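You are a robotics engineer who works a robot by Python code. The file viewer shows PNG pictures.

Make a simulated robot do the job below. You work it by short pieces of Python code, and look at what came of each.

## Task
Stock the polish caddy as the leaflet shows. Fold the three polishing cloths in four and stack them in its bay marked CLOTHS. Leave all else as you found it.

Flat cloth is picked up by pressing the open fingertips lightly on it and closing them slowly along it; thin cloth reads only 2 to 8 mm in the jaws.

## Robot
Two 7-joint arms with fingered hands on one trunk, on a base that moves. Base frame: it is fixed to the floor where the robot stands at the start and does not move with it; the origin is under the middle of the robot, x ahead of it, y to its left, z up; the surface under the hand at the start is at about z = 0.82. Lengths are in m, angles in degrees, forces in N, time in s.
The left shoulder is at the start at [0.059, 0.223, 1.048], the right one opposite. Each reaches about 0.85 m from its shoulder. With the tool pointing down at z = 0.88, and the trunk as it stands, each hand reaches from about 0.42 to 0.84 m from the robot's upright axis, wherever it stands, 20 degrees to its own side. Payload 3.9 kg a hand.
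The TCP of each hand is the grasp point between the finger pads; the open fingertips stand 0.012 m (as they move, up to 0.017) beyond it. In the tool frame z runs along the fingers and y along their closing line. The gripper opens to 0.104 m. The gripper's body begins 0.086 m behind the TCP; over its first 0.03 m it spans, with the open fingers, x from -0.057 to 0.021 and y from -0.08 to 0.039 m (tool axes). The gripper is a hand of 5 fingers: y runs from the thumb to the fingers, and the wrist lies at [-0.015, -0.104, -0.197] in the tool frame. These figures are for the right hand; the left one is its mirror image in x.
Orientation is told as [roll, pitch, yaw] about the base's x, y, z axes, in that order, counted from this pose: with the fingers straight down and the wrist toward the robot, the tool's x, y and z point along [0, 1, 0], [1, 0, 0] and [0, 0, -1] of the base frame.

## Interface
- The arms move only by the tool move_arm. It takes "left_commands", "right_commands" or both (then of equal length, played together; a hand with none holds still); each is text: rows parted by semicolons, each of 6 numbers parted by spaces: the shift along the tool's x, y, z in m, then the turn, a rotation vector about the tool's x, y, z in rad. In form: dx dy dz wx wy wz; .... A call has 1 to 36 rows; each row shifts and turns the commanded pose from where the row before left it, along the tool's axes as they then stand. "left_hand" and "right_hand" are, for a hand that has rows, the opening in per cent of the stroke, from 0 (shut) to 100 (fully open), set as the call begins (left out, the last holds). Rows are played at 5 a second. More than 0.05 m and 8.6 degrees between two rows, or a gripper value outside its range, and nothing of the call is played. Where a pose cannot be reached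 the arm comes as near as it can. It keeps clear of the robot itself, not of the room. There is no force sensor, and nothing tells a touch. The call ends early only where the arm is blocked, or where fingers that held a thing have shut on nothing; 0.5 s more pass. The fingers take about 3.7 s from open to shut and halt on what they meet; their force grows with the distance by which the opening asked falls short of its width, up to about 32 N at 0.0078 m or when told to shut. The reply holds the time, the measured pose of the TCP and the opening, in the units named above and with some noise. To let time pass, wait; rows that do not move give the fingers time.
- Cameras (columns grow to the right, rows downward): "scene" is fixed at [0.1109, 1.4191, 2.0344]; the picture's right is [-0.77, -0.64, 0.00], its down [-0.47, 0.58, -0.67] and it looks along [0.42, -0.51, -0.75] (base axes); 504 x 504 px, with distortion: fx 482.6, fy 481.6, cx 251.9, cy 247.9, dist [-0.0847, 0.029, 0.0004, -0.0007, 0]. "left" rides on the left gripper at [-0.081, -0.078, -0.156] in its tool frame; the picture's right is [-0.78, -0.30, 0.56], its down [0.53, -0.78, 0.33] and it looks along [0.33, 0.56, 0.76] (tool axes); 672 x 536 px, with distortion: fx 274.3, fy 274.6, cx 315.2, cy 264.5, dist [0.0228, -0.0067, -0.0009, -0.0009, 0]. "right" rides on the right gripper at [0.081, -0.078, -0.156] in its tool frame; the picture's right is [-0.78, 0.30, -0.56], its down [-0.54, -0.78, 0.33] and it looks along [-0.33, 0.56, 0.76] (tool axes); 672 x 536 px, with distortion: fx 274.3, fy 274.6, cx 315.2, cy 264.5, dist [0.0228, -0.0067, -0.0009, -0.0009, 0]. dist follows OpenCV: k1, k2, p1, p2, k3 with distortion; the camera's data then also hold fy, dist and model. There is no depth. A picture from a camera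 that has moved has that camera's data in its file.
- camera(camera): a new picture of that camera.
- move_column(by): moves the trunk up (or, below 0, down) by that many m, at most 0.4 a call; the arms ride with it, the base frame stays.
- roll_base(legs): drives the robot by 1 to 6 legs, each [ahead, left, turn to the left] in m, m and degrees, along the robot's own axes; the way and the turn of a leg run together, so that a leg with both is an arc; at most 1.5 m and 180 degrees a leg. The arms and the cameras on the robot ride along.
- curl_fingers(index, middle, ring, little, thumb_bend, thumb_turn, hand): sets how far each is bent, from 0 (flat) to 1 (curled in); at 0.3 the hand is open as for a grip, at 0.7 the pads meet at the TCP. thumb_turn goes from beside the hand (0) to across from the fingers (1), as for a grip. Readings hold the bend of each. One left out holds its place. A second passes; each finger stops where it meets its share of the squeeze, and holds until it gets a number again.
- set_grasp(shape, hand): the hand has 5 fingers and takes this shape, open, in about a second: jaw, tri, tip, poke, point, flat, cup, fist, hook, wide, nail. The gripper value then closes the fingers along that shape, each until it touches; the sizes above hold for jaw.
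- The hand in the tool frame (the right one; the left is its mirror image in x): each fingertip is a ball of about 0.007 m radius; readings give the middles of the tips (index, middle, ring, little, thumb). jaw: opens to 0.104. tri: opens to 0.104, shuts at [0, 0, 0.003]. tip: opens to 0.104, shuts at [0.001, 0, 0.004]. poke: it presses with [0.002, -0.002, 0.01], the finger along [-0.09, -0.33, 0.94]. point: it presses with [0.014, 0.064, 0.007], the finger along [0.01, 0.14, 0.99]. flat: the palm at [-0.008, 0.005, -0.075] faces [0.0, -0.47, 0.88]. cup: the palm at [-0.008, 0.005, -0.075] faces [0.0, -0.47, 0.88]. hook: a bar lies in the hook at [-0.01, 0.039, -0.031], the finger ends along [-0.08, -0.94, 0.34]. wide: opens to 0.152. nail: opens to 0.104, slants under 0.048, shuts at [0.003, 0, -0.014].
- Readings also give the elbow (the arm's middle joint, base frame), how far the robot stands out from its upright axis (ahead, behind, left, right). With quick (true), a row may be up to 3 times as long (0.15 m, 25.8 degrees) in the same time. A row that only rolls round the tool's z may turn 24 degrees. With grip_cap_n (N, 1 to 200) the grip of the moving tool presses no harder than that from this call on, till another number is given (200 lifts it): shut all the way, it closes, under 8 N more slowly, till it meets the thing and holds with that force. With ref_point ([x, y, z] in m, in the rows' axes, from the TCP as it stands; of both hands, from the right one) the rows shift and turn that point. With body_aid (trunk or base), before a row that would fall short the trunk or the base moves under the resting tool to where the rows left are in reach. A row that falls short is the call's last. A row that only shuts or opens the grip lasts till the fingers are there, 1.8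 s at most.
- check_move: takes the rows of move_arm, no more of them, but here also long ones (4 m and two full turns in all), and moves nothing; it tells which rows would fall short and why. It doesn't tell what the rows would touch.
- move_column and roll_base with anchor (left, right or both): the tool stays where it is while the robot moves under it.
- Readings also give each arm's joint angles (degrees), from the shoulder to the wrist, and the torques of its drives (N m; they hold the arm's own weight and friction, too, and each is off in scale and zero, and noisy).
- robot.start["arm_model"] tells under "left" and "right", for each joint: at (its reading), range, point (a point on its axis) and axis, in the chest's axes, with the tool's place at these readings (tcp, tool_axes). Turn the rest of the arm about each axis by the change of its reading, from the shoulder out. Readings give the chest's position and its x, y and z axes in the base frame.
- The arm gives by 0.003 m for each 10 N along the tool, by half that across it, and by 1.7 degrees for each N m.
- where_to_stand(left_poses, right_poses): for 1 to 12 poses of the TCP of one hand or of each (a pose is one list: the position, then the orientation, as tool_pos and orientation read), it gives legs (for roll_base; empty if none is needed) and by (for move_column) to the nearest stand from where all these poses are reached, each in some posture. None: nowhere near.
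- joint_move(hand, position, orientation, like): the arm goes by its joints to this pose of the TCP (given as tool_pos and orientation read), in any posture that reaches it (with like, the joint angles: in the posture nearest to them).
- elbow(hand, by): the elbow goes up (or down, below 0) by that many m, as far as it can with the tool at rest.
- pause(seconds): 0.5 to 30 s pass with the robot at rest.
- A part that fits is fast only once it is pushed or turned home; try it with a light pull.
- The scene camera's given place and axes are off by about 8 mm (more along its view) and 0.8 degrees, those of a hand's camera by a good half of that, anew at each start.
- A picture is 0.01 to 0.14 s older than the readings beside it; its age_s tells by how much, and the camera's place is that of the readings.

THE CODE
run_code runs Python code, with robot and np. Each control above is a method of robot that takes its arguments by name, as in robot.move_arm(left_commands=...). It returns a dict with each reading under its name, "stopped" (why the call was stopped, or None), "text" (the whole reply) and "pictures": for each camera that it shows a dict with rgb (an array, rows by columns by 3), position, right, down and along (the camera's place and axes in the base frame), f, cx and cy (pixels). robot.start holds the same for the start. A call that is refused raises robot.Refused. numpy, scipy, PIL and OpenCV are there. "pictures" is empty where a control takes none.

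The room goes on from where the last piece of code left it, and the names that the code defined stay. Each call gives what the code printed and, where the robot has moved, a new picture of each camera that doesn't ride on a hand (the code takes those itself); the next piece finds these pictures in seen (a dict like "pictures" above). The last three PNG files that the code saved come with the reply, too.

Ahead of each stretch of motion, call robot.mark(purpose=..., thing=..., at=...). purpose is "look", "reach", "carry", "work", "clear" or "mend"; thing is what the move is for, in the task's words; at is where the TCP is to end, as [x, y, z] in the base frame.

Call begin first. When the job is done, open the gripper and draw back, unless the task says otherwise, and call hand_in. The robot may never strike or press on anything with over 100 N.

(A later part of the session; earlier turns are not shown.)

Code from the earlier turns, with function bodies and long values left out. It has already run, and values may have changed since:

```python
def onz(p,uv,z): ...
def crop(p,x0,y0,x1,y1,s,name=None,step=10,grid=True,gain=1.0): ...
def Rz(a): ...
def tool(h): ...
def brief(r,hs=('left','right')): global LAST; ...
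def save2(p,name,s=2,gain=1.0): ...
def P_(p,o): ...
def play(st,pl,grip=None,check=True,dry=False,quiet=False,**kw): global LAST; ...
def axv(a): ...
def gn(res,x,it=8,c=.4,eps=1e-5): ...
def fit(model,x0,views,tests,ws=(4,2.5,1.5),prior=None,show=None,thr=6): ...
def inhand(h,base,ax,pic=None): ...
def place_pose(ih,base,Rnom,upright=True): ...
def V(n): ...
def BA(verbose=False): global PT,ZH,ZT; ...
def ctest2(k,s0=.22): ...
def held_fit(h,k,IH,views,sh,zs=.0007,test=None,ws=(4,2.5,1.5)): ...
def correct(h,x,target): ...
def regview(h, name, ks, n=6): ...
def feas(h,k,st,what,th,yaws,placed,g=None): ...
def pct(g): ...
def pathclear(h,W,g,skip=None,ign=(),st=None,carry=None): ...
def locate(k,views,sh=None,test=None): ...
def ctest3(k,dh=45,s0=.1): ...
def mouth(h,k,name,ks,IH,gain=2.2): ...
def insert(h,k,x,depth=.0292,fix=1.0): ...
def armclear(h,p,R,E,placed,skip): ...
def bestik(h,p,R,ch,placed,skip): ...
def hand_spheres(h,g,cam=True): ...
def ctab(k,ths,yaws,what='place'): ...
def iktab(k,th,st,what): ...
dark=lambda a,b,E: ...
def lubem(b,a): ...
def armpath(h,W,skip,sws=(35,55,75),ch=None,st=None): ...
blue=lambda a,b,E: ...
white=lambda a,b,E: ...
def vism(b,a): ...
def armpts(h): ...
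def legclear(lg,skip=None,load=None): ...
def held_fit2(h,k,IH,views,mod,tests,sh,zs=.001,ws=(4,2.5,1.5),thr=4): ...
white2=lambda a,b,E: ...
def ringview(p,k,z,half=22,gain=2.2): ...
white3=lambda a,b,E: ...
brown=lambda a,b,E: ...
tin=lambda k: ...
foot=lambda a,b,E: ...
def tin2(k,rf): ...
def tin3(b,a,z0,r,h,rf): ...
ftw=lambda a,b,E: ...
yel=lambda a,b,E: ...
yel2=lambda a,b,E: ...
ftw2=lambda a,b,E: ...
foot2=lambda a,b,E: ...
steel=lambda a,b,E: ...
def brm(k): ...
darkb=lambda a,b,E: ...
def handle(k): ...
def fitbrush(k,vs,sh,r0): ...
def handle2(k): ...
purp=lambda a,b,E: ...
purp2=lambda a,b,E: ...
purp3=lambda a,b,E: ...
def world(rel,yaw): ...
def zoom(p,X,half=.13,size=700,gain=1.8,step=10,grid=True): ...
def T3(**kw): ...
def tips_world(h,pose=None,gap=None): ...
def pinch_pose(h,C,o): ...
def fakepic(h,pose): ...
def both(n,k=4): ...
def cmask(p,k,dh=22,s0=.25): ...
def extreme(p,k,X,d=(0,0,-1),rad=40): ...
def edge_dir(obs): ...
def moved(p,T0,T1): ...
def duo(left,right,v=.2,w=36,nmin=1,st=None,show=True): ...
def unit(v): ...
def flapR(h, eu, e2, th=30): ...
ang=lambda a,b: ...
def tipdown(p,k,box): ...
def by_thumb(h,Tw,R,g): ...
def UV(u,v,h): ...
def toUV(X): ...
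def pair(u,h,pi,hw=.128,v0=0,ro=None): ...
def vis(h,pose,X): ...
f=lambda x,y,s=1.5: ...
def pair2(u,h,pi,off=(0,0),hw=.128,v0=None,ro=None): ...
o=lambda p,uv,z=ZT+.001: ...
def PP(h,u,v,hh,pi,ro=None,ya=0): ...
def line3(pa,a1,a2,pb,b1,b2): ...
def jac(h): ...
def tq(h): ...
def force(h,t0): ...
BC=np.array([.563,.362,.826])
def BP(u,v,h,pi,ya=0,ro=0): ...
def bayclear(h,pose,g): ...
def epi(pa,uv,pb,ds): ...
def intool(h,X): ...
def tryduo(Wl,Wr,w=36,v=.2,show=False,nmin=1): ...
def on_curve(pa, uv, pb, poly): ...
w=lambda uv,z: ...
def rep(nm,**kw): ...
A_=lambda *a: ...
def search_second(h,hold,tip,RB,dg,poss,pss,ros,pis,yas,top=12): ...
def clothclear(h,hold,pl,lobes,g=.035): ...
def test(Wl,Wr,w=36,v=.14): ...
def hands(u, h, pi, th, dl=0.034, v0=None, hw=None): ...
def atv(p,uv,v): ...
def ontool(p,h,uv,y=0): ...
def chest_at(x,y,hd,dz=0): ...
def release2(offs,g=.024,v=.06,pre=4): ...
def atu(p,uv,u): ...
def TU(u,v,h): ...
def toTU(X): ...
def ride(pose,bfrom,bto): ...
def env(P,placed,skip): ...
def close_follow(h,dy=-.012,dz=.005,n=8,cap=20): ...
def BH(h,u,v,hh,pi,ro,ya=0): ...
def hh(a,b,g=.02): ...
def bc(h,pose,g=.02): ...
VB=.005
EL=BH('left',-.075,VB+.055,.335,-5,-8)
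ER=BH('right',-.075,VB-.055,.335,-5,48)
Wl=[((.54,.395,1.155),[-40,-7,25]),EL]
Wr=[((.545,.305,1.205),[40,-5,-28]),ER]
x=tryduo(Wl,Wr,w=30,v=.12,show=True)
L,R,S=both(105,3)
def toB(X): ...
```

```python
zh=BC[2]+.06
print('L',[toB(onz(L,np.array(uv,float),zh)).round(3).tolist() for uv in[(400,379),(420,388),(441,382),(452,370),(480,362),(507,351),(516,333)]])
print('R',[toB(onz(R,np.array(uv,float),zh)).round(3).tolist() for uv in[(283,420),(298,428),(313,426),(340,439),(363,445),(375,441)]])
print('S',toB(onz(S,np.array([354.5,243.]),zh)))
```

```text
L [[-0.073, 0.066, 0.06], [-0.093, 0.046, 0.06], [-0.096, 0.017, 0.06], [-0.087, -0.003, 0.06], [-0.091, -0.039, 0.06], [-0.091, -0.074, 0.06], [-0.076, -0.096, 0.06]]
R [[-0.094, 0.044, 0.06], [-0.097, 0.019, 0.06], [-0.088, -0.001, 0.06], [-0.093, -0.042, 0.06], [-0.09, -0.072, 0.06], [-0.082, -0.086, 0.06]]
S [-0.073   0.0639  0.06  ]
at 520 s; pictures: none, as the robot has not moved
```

```python
def bay2(u,h,pi,rr=48,yr=0,dl=(0,0),vb=None,hw=.055,rl=-8):
    vb=VB if vb is None else vb
    return BH('left',u+dl[0],vb+hw,h+dl[1],pi,rl),BH('right',u,vb-hw,h,pi,rr,yr)
VB=.008
way=[(-.08,.296,-4),(-.071,.276,-3),(-.045,.262,-2),(-.015,.245,0),(.045,.19,0),(.10,.132,0)]
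Wl,Wr=map(list,zip(*[bay2(*w_,dl=(0,.004)) for w_ in way]))
x=tryduo(Wl,Wr,v=.07,show=True);print(min(bc('left',q,0)[1] for q in x[1]['left']),min(bc('right',q,0)[1] for q in x[1]['right']))
robot.mark(purpose='work',thing='lay the purple cloth in the CLOTHS bay for its second fold',at=Wl[-1][0].round(3).tolist())
play(*x);brief(robot.pause(seconds=.5),())
L,R,S=both(106,3)
save2(L,'a.png',2,1.3);save2(R,'b.png',2);crop(S,300,130,440,290,7,'c.png',gain=1.4)
```

```text
dist [111, 112, 113, 113, 113, 113, 113, 113, 113, 113, 113, 113, 113, 113, 113, 113, 113, 113, 113, 113, 113, 113, 113]
clear 61 rows 23
{'left': [30, 30, 30, 30, 30, 30, 30, 30, 30, 30, 30, 30, 30, 30, 30, 30, 30, 30, 30, 30, 30, 28, 27], 'right': [30, 30, 30, 30, 30, 30, 30, 30, 30, 30, 30, 30, 30, 30, 30, 30, 30, 30, 30, 30, 30, 30, 30]}
ok rows 23 dist 0.111 0.113
54 77
t 525.3 stopped: None base [-0.0381, 0.4665, -5.1] chest [-0.0508, 0.4641, 1.1779]
  left [0.6689 0.4163 0.9653] [-7.8 -0.3 -5.2] gap 0.0 q [89.1, 4.9, -86.4, 43.9, 64.9, -57.3, 47.4] el [0.333, 0.663, 1.161]
  right [0.6584 0.3044 0.9602] [47.9  0.1 -5.1] gap 0.0 q [66.5, 21.7, -47.3, 51.5, 81.9, -47.5, 24.4] el [0.24, 0.107, 1.055]
  NOTE ["left joints allow a turn about the tool's z of: [40.0, -30.0]", "right joints allow a turn about the tool's z of: [60.0, -30.0]"]
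t 526.6 stopped: None base [-0.0381, 0.4665, -5.1] chest [-0.0509, 0.4642, 1.1779]
at 529 s; pictures: scene, a.png, b.png, c.png
```

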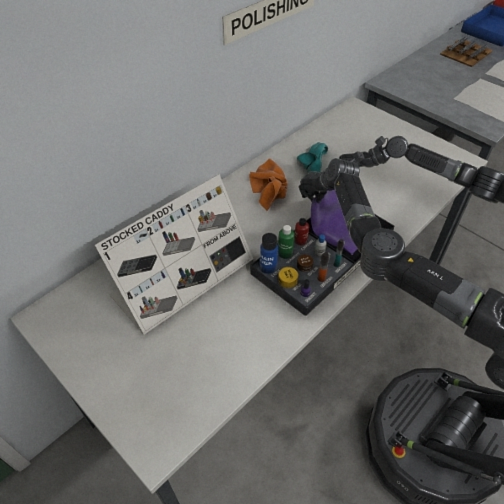

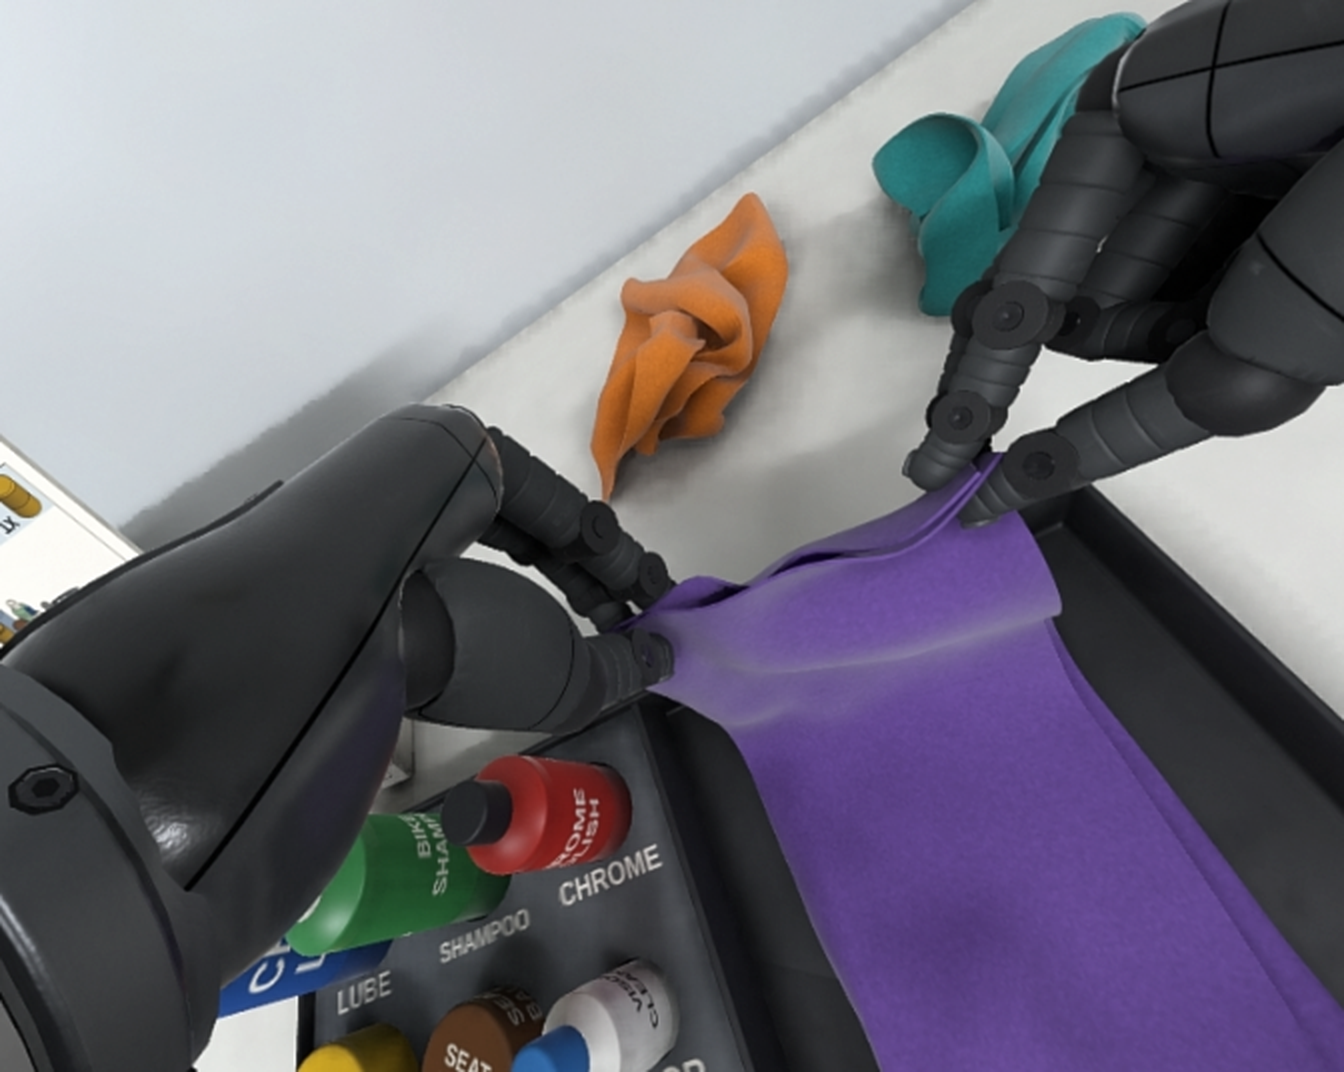

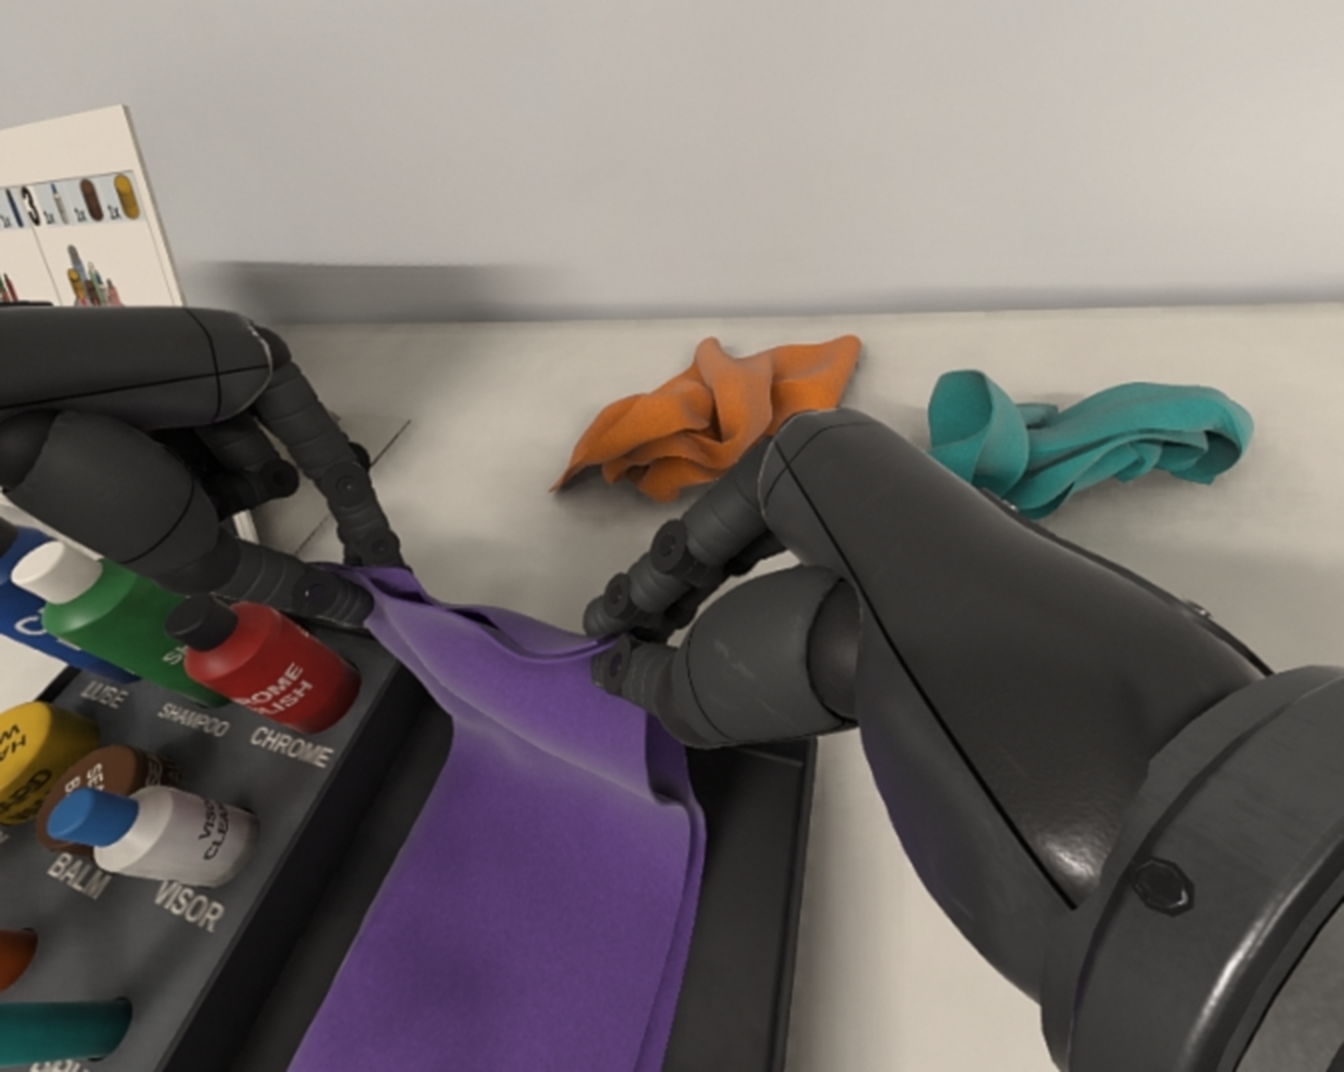

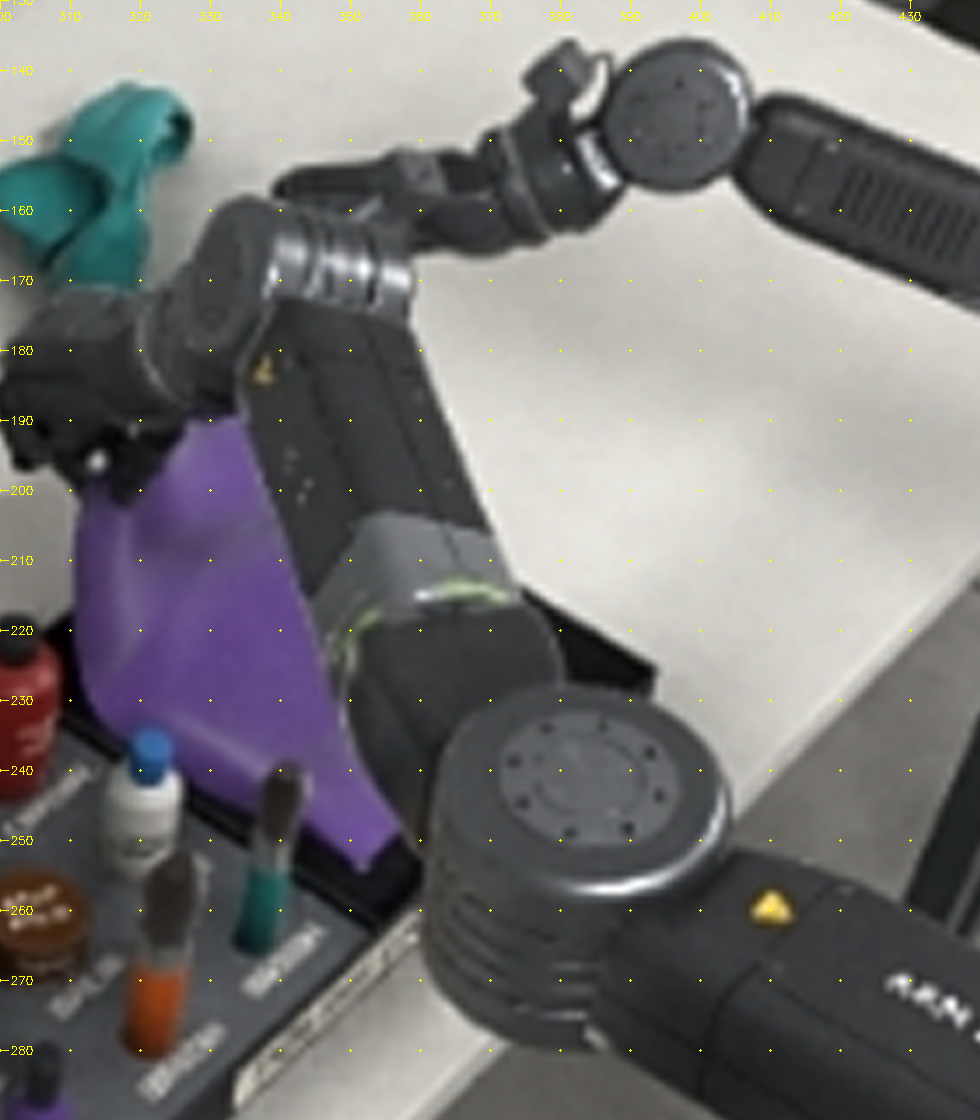

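```python
print(toB(onz(S,np.array([351.5,254.3]),BC[2]+.008)),toB(onz(S,np.array([356.5,249.5]),BC[2]+.008)))
print('L edge',[toB(onz(L,np.array(uv,float)/2,BC[2]+.008)).round(3).tolist() for uv in[(875,1070),(820,940),(1344,1000),(1330,1060)]])
print('R edge',[toB(onz(R,np.array(uv,float)/2,BC[2]+.005)).round(3).tolist() for uv in[(292,1070),(360,920),(640,1070),(660,1070),(690,950)]])
```

```text
[-0.0736  0.067   0.008 ] [-0.0731  0.0389  0.008 ]
L edge [[-0.045, 0.074, 0.008], [-0.004, 0.075, 0.008], [-0.059, -0.07, 0.008], [-0.07, -0.056, 0.008]]
R edge [[-0.064, 0.077, 0.005], [-0.012, 0.079, 0.005], [-0.017, -0.064, 0.005], [-0.014, -0.071, 0.005], [0.024, -0.073, 0.005]]
at 529 s; pictures: none, as the robot has not moved
```

```python
VB=.002
way=[(.065,.13,-3,45,3),(.02,.108,-9,38,9),(-.015,.075,-14,31,15)]
Wl,Wr=map(list,zip(*[bay2(*w_,dl=d) for w_,d in zip(way,[(0,.004),(-.002,.003),(-.003,.002)])]))
x=tryduo(Wl,Wr,v=.06,show=True);print(min(bc('left',q,0)[1] for q in x[1]['left']),min(bc('right',q,0)[1] for q in x[1]['right']))
robot.mark(purpose='work',thing='fold the purple polishing cloth in four',at=Wl[-1][0].round(3).tolist())
play(*x)
L,R,S=both(107,3)
save2(L,'a.png',2,1.3);save2(R,'b.png',2);crop(S,300,170,410,290,8,'c.png',gain=1.4)
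```

```text
dist [113, 113, 113, 113, 113, 113, 113, 113, 113, 113, 113, 113, 113, 113]
clear 41 rows 14
{'left': [29, 30, 30, 30, 30, 30, 30, 30, 30, 30, 30, 30, 30, 30], 'right': [30, 30, 30, 30, 30, 30, 30, 30, 30, 30, 30, 30, 30, 30]}
ok rows 14 dist 0.113 0.113
23 41
t 536.3 stopped: None base [-0.0381, 0.4665, -5.1] chest [-0.0521, 0.4643, 1.1786]
  left [0.5488 0.4211 0.907 ] [ -8.1 -13.5  -5.1] gap 0.0 q [82.8, 22.3, -96.7, 93.3, 29.4, -63.7, 91.1] el [0.32, 0.763, 1.125]
  right [0.5432 0.3082 0.9043] [ 31.1 -14.2  10.1] gap 0.0 q [51.2, 38.8, -52.5, 87.4, 69.2, -38.0, 23.4] el [0.156, 0.029, 1.013]
  NOTE ["left joints allow a turn about the tool's z of: [50.0, -120.0]", "right joints allow a turn about the tool's z of: [150.0, -90.0]"]
at 536 s; pictures: scene, a.png, b.png, c.png
```

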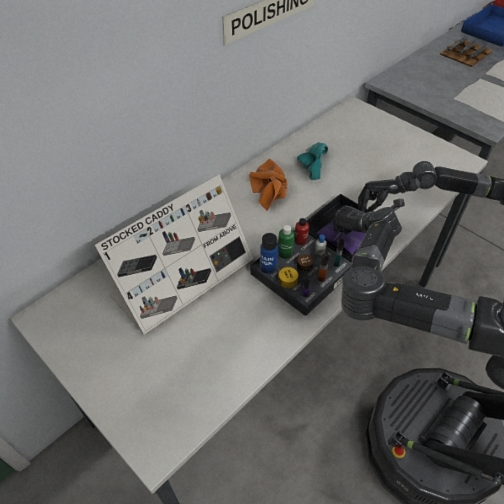

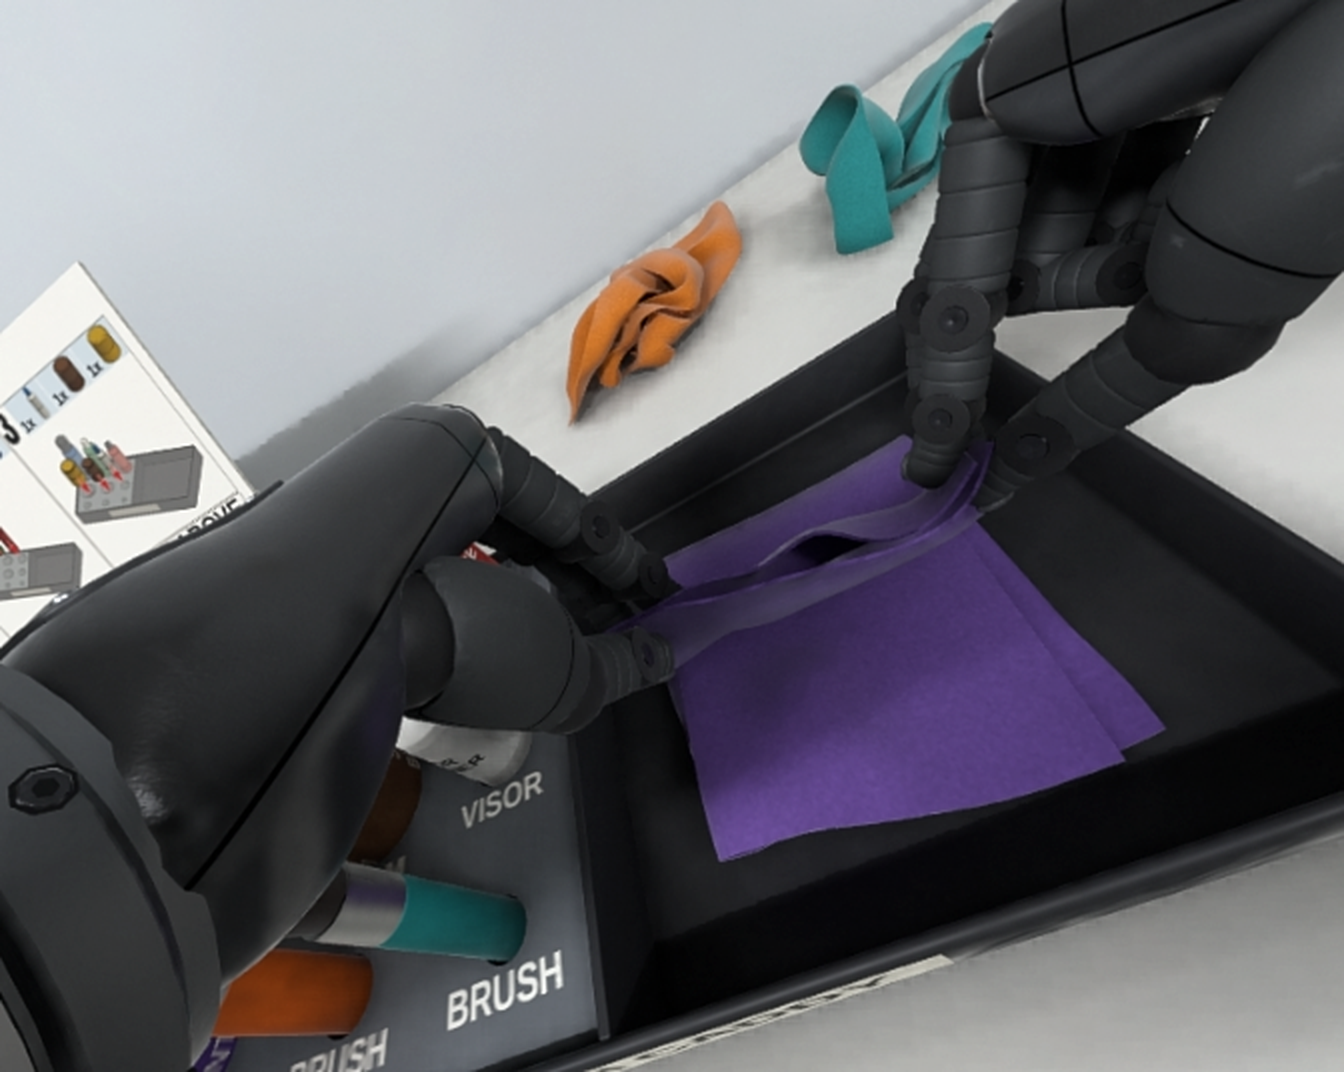

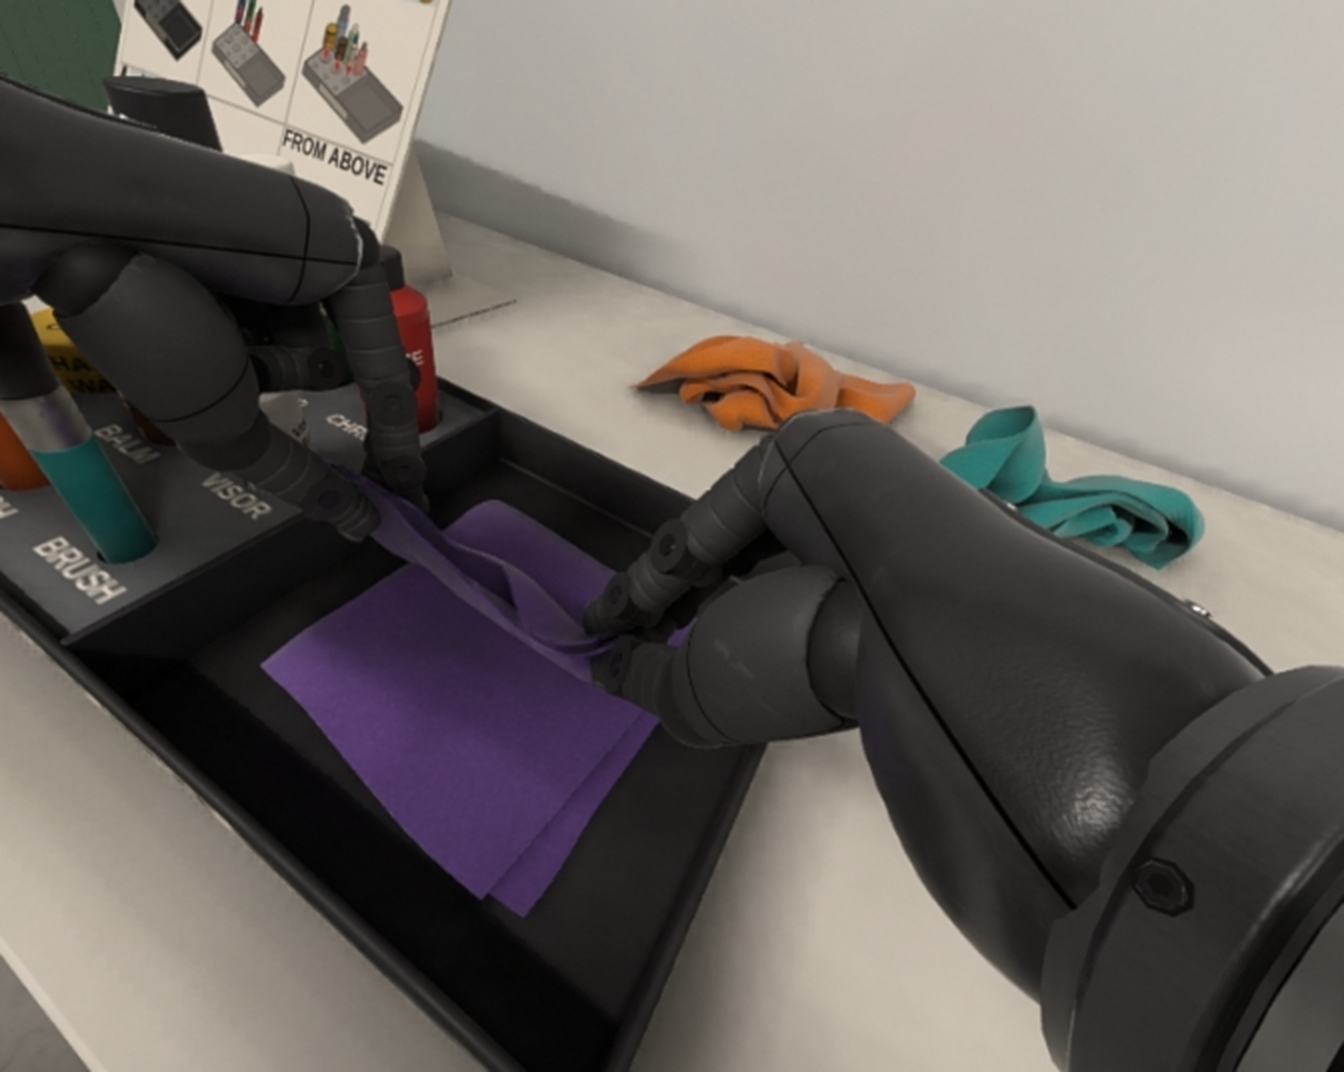

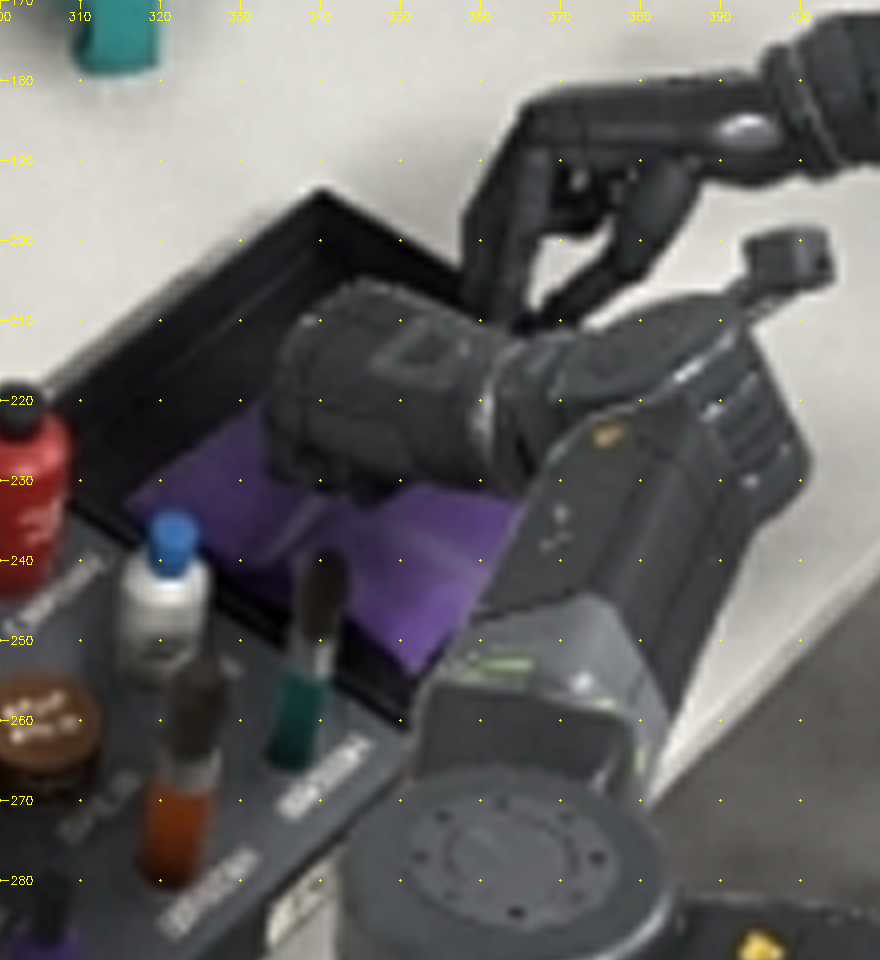

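```python
print('crease corner',toB(T3(L107=(360,431),R107=(130.5,332.5))))
print('top open',toB(T3(L107=(562.5,381.5),R107=(241,449.5))),'bottom open',toB(T3(L107=(583,365),R107=(262,458))))
for hh_ in(.01,.02): print('fold',toB(onz(S,np.array([315.5,232.5]),BC[2]+hh_)),toB(onz(R,np.array([248,250.]),BC[2]+hh_)),toB(onz(L,np.array([453,217.5]),BC[2]+hh_)))
print(toB(tool('left')[0]),toB(tool('right')[0]))
```

```text
[0.4956 0.4404 0.8389] [[-0.3, -0.7], [-0.4, 0.5]]
crease corner [-0.074   0.0722  0.0129]
[0.4738 0.3163 0.8258] [[-0.8, -0.9], [-0.5, 0.9]]
[0.4766 0.3012 0.8255] [[-0.7, -0.7], [-0.4, 0.7]]
top open [-0.0849 -0.0533 -0.0002] bottom open [-0.0808 -0.0681 -0.0005]
fold [0.0702 0.0752 0.01  ] [0.0676 0.0742 0.01  ] [ 0.0624 -0.0737  0.01  ]
fold [0.065  0.0832 0.02  ] [0.0587 0.0662 0.02  ] [ 0.0531 -0.0701  0.02  ]
[-0.0193  0.0577  0.081 ] [-0.015  -0.0554  0.0783]
at 536 s; pictures: none, as the robot has not moved
```

```python
Wl=[BH('left',-.036,.059,.05,-16,-8),BH('left',-.045,.059,.029,-18,-8)]
Wr=[BH('right',-.041,-.051,.05,-16,27,18),BH('right',-.053,-.051,.027,-18,23,20)]
x=tryduo(Wl,Wr,v=.04,show=True);print(bayclear('left',Wl[-1],.022),bayclear('right',Wr[-1],.022))
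robot.mark(purpose='work',thing='fold the purple polishing cloth in four',at=Wl[-1][0].round(3).tolist())
play(*x)
L,R,S=both(108,3)
save2(L,'a.png',2,1.3);save2(R,'b.png',2,1.2);crop(S,300,170,410,290,8,'c.png',gain=1.4)
```

```text
dist [113, 113, 113, 112, 112, 112, 112, 112, 112, 112]
clear 30 rows 10
{'left': [30, 30, 30, 30, 30, 30, 30, 30, 30, 30], 'right': [30, 30, 30, 30, 30, 30, 30, 30, 30, 30]}
ok rows 10 dist 0.112 0.113
{'front': 16, 'back': 112, 'right': 153, 'deck': 15, 'floor': 16, 'items': 12} {'front': 14, 'back': 111, 'right': 3, 'deck': 140, 'floor': 14, 'items': 168}
t 538.7 stopped: None base [-0.0381, 0.4665, -5.1] chest [-0.0527, 0.4644, 1.1785]
  left [0.5223 0.4253 0.8581] [ -7.8 -18.2  -5.1] gap 0.0 q [76.2, 23.2, -100.3, 97.5, 14.3, -65.8, 100.0] el [0.31, 0.768, 1.09]
  right [0.5049 0.3144 0.856 ] [ 23.  -18.   14.9] gap 0.0 q [44.1, 41.6, -55.0, 94.9, 55.1, -32.3, 26.8] el [0.126, 0.019, 0.995]
  NOTE ["left joints allow a turn about the tool's z of: [360.0, -130.0]", "right joints allow a turn about the tool's z of: [170.0, -10.0]"]
at 539 s; pictures: scene, a.png, b.png, c.png
```

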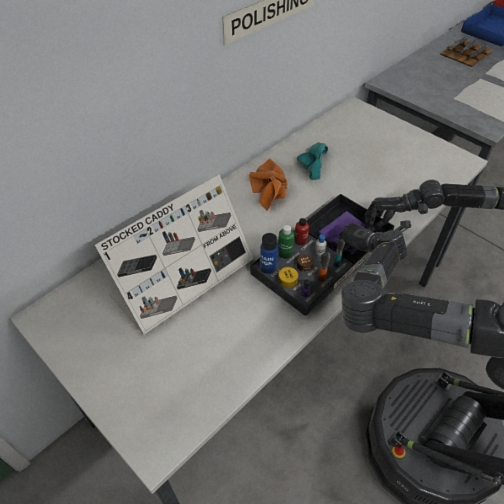

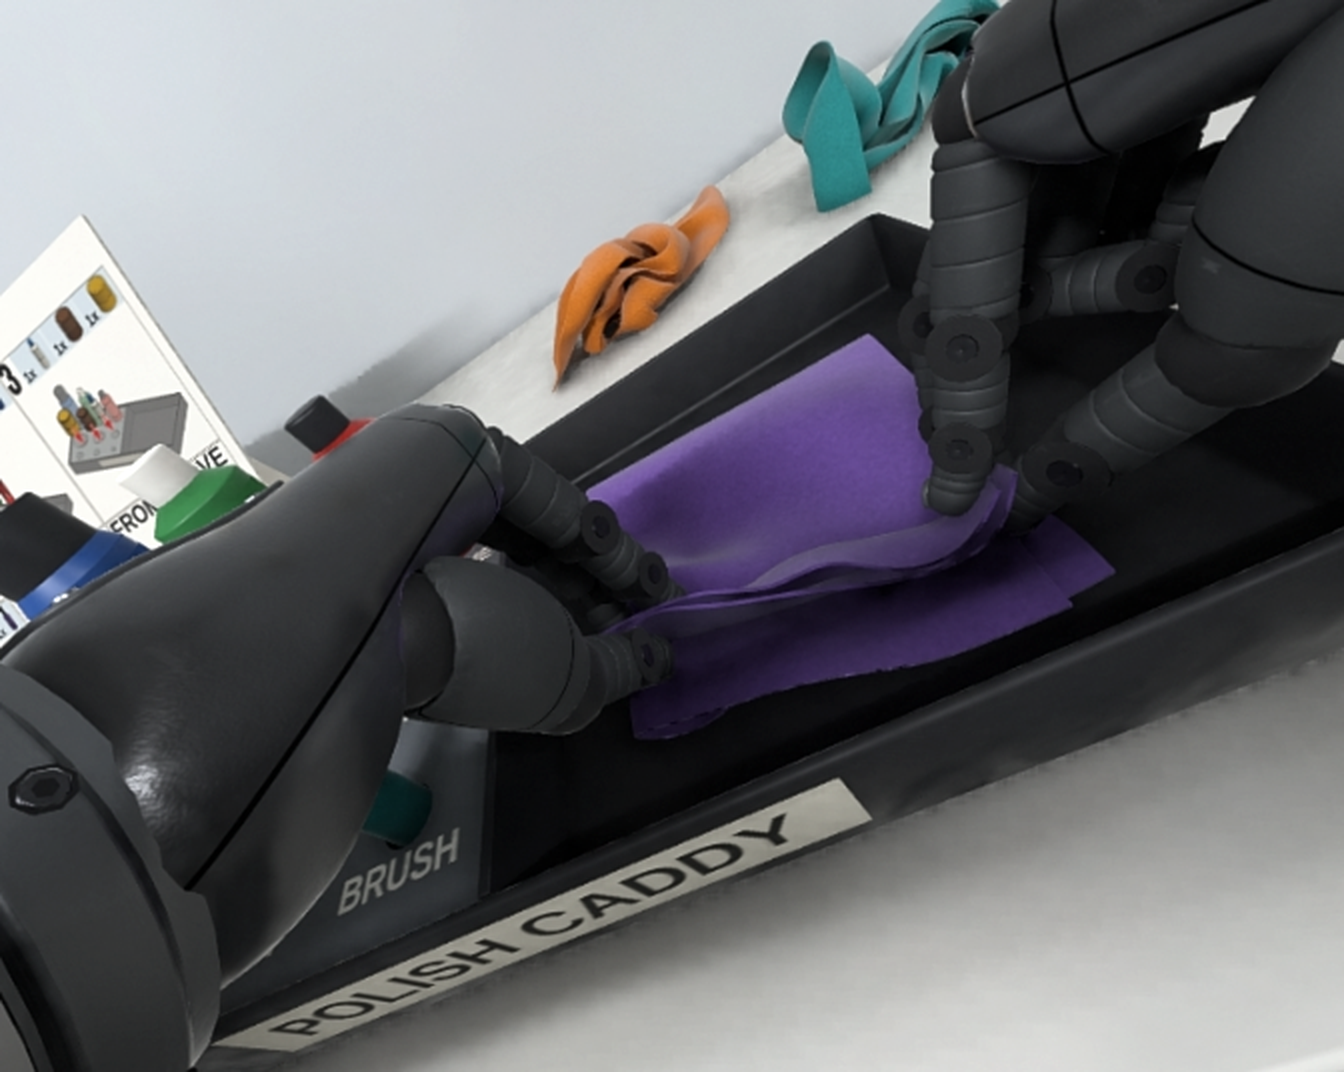

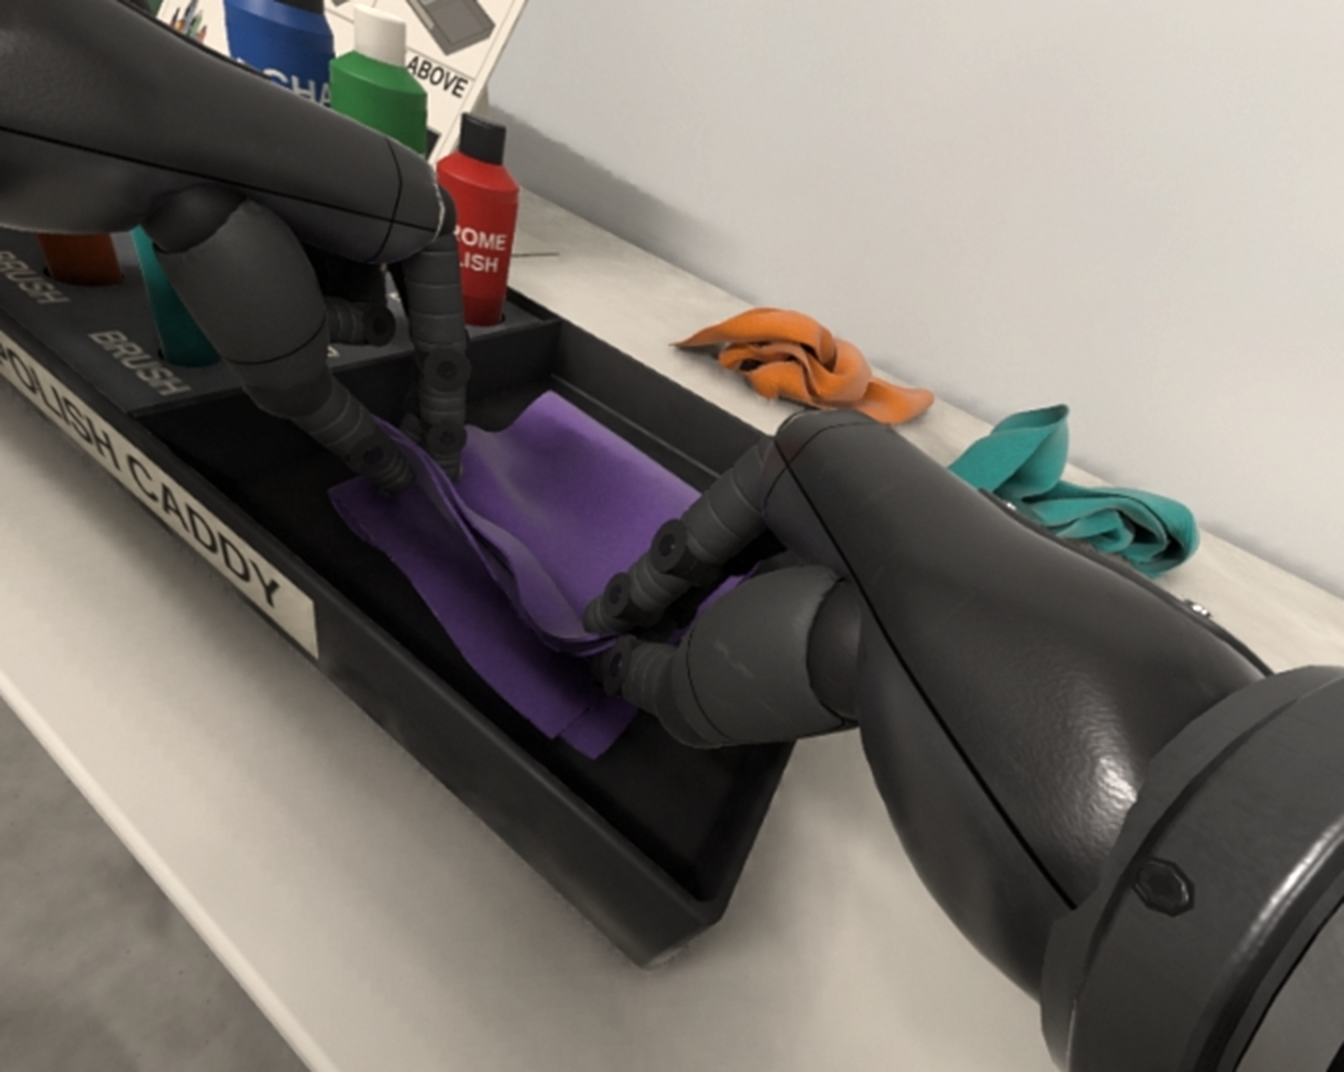

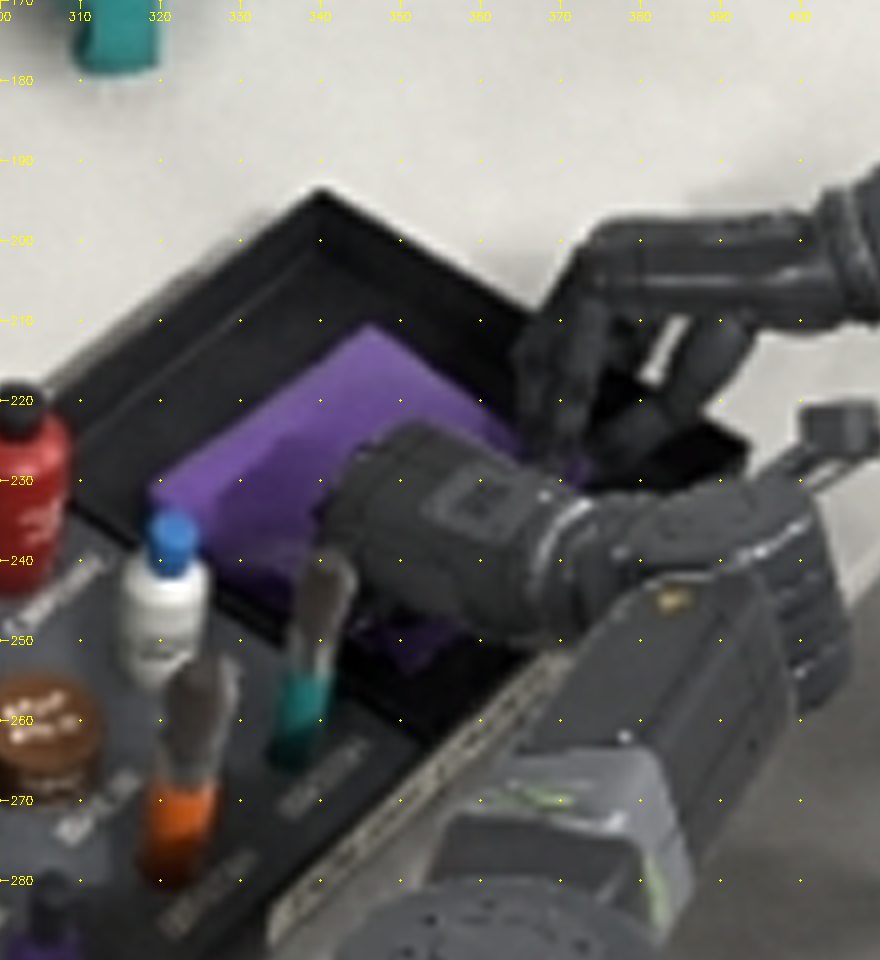

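```python
st,pl=release2({'left':[(0,0,.002),(-.016,-.002,.014),(-.034,-.004,.04),(-.05,-.005,.13)],'right':[(0,0,.002),(-.015,-.002,.014),(-.032,-.006,.04),(-.05,-.02,.13)]},v=.07)
print([bc('left',q,.024) for q in pl['left']][3:],[bc('right',q,.024) for q in pl['right']][3:],min(hh(a,b,.024) for a,b in zip(pl['left'],pl['right'])))
```

```text
[('items', 12), ('items', 13), ('front', 14), ('front', 14), ('front', 16), ('items', 21), ('items', 26), ('items', 29), ('items', 32), ('items', 36), ('items', 43), ('items', 51), ('items', 55)] [('right', 5), ('right', 8), ('front', 10), ('front', 10), ('front', 13), ('front', 24), ('front', 36), ('front', 50), ('front', 63), ('front', 77), ('front', 90), ('front', 101), ('front', 107)] 30
at 539 s; pictures: none, as the robot has not moved
```

```python
robot.mark(purpose='clear',thing='purple polishing cloth, folded in four in the bay',at=pl['left'][-1][0].round(3).tolist())
play(st,pl,{'left':pct(.024),'right':pct(.024)})
L,R,S=both(109,3)
save2(L,'a.png',2,1.3);save2(R,'b.png',2,1.2);crop(S,300,170,410,290,8,'c.png',gain=1.4)
```

```text
t 542.6 stopped: None base [-0.0381, 0.4665, -5.1] chest [-0.0528, 0.4642, 1.1782]
  left [0.472  0.4247 0.988 ] [ -7.9 -18.1  -5.1] gap 0.0259 q [88.3, 26.2, -92.9, 115.1, 29.2, -81.4, 96.5] el [0.317, 0.783, 1.156]
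  right [0.4535 0.2983 0.9858] [ 22.9 -18.   15. ] gap 0.026 q [49.6, 52.1, -46.9, 115.2, 59.3, -48.0, 37.5] el [0.109, -0.024, 1.044]
  NOTE ["left joints allow a turn about the tool's z of: [60.0, -90.0]", "right joints allow a turn about the tool's z of: [140.0, -190.0]"]
at 543 s; pictures: scene, a.png, b.png, c.png
```

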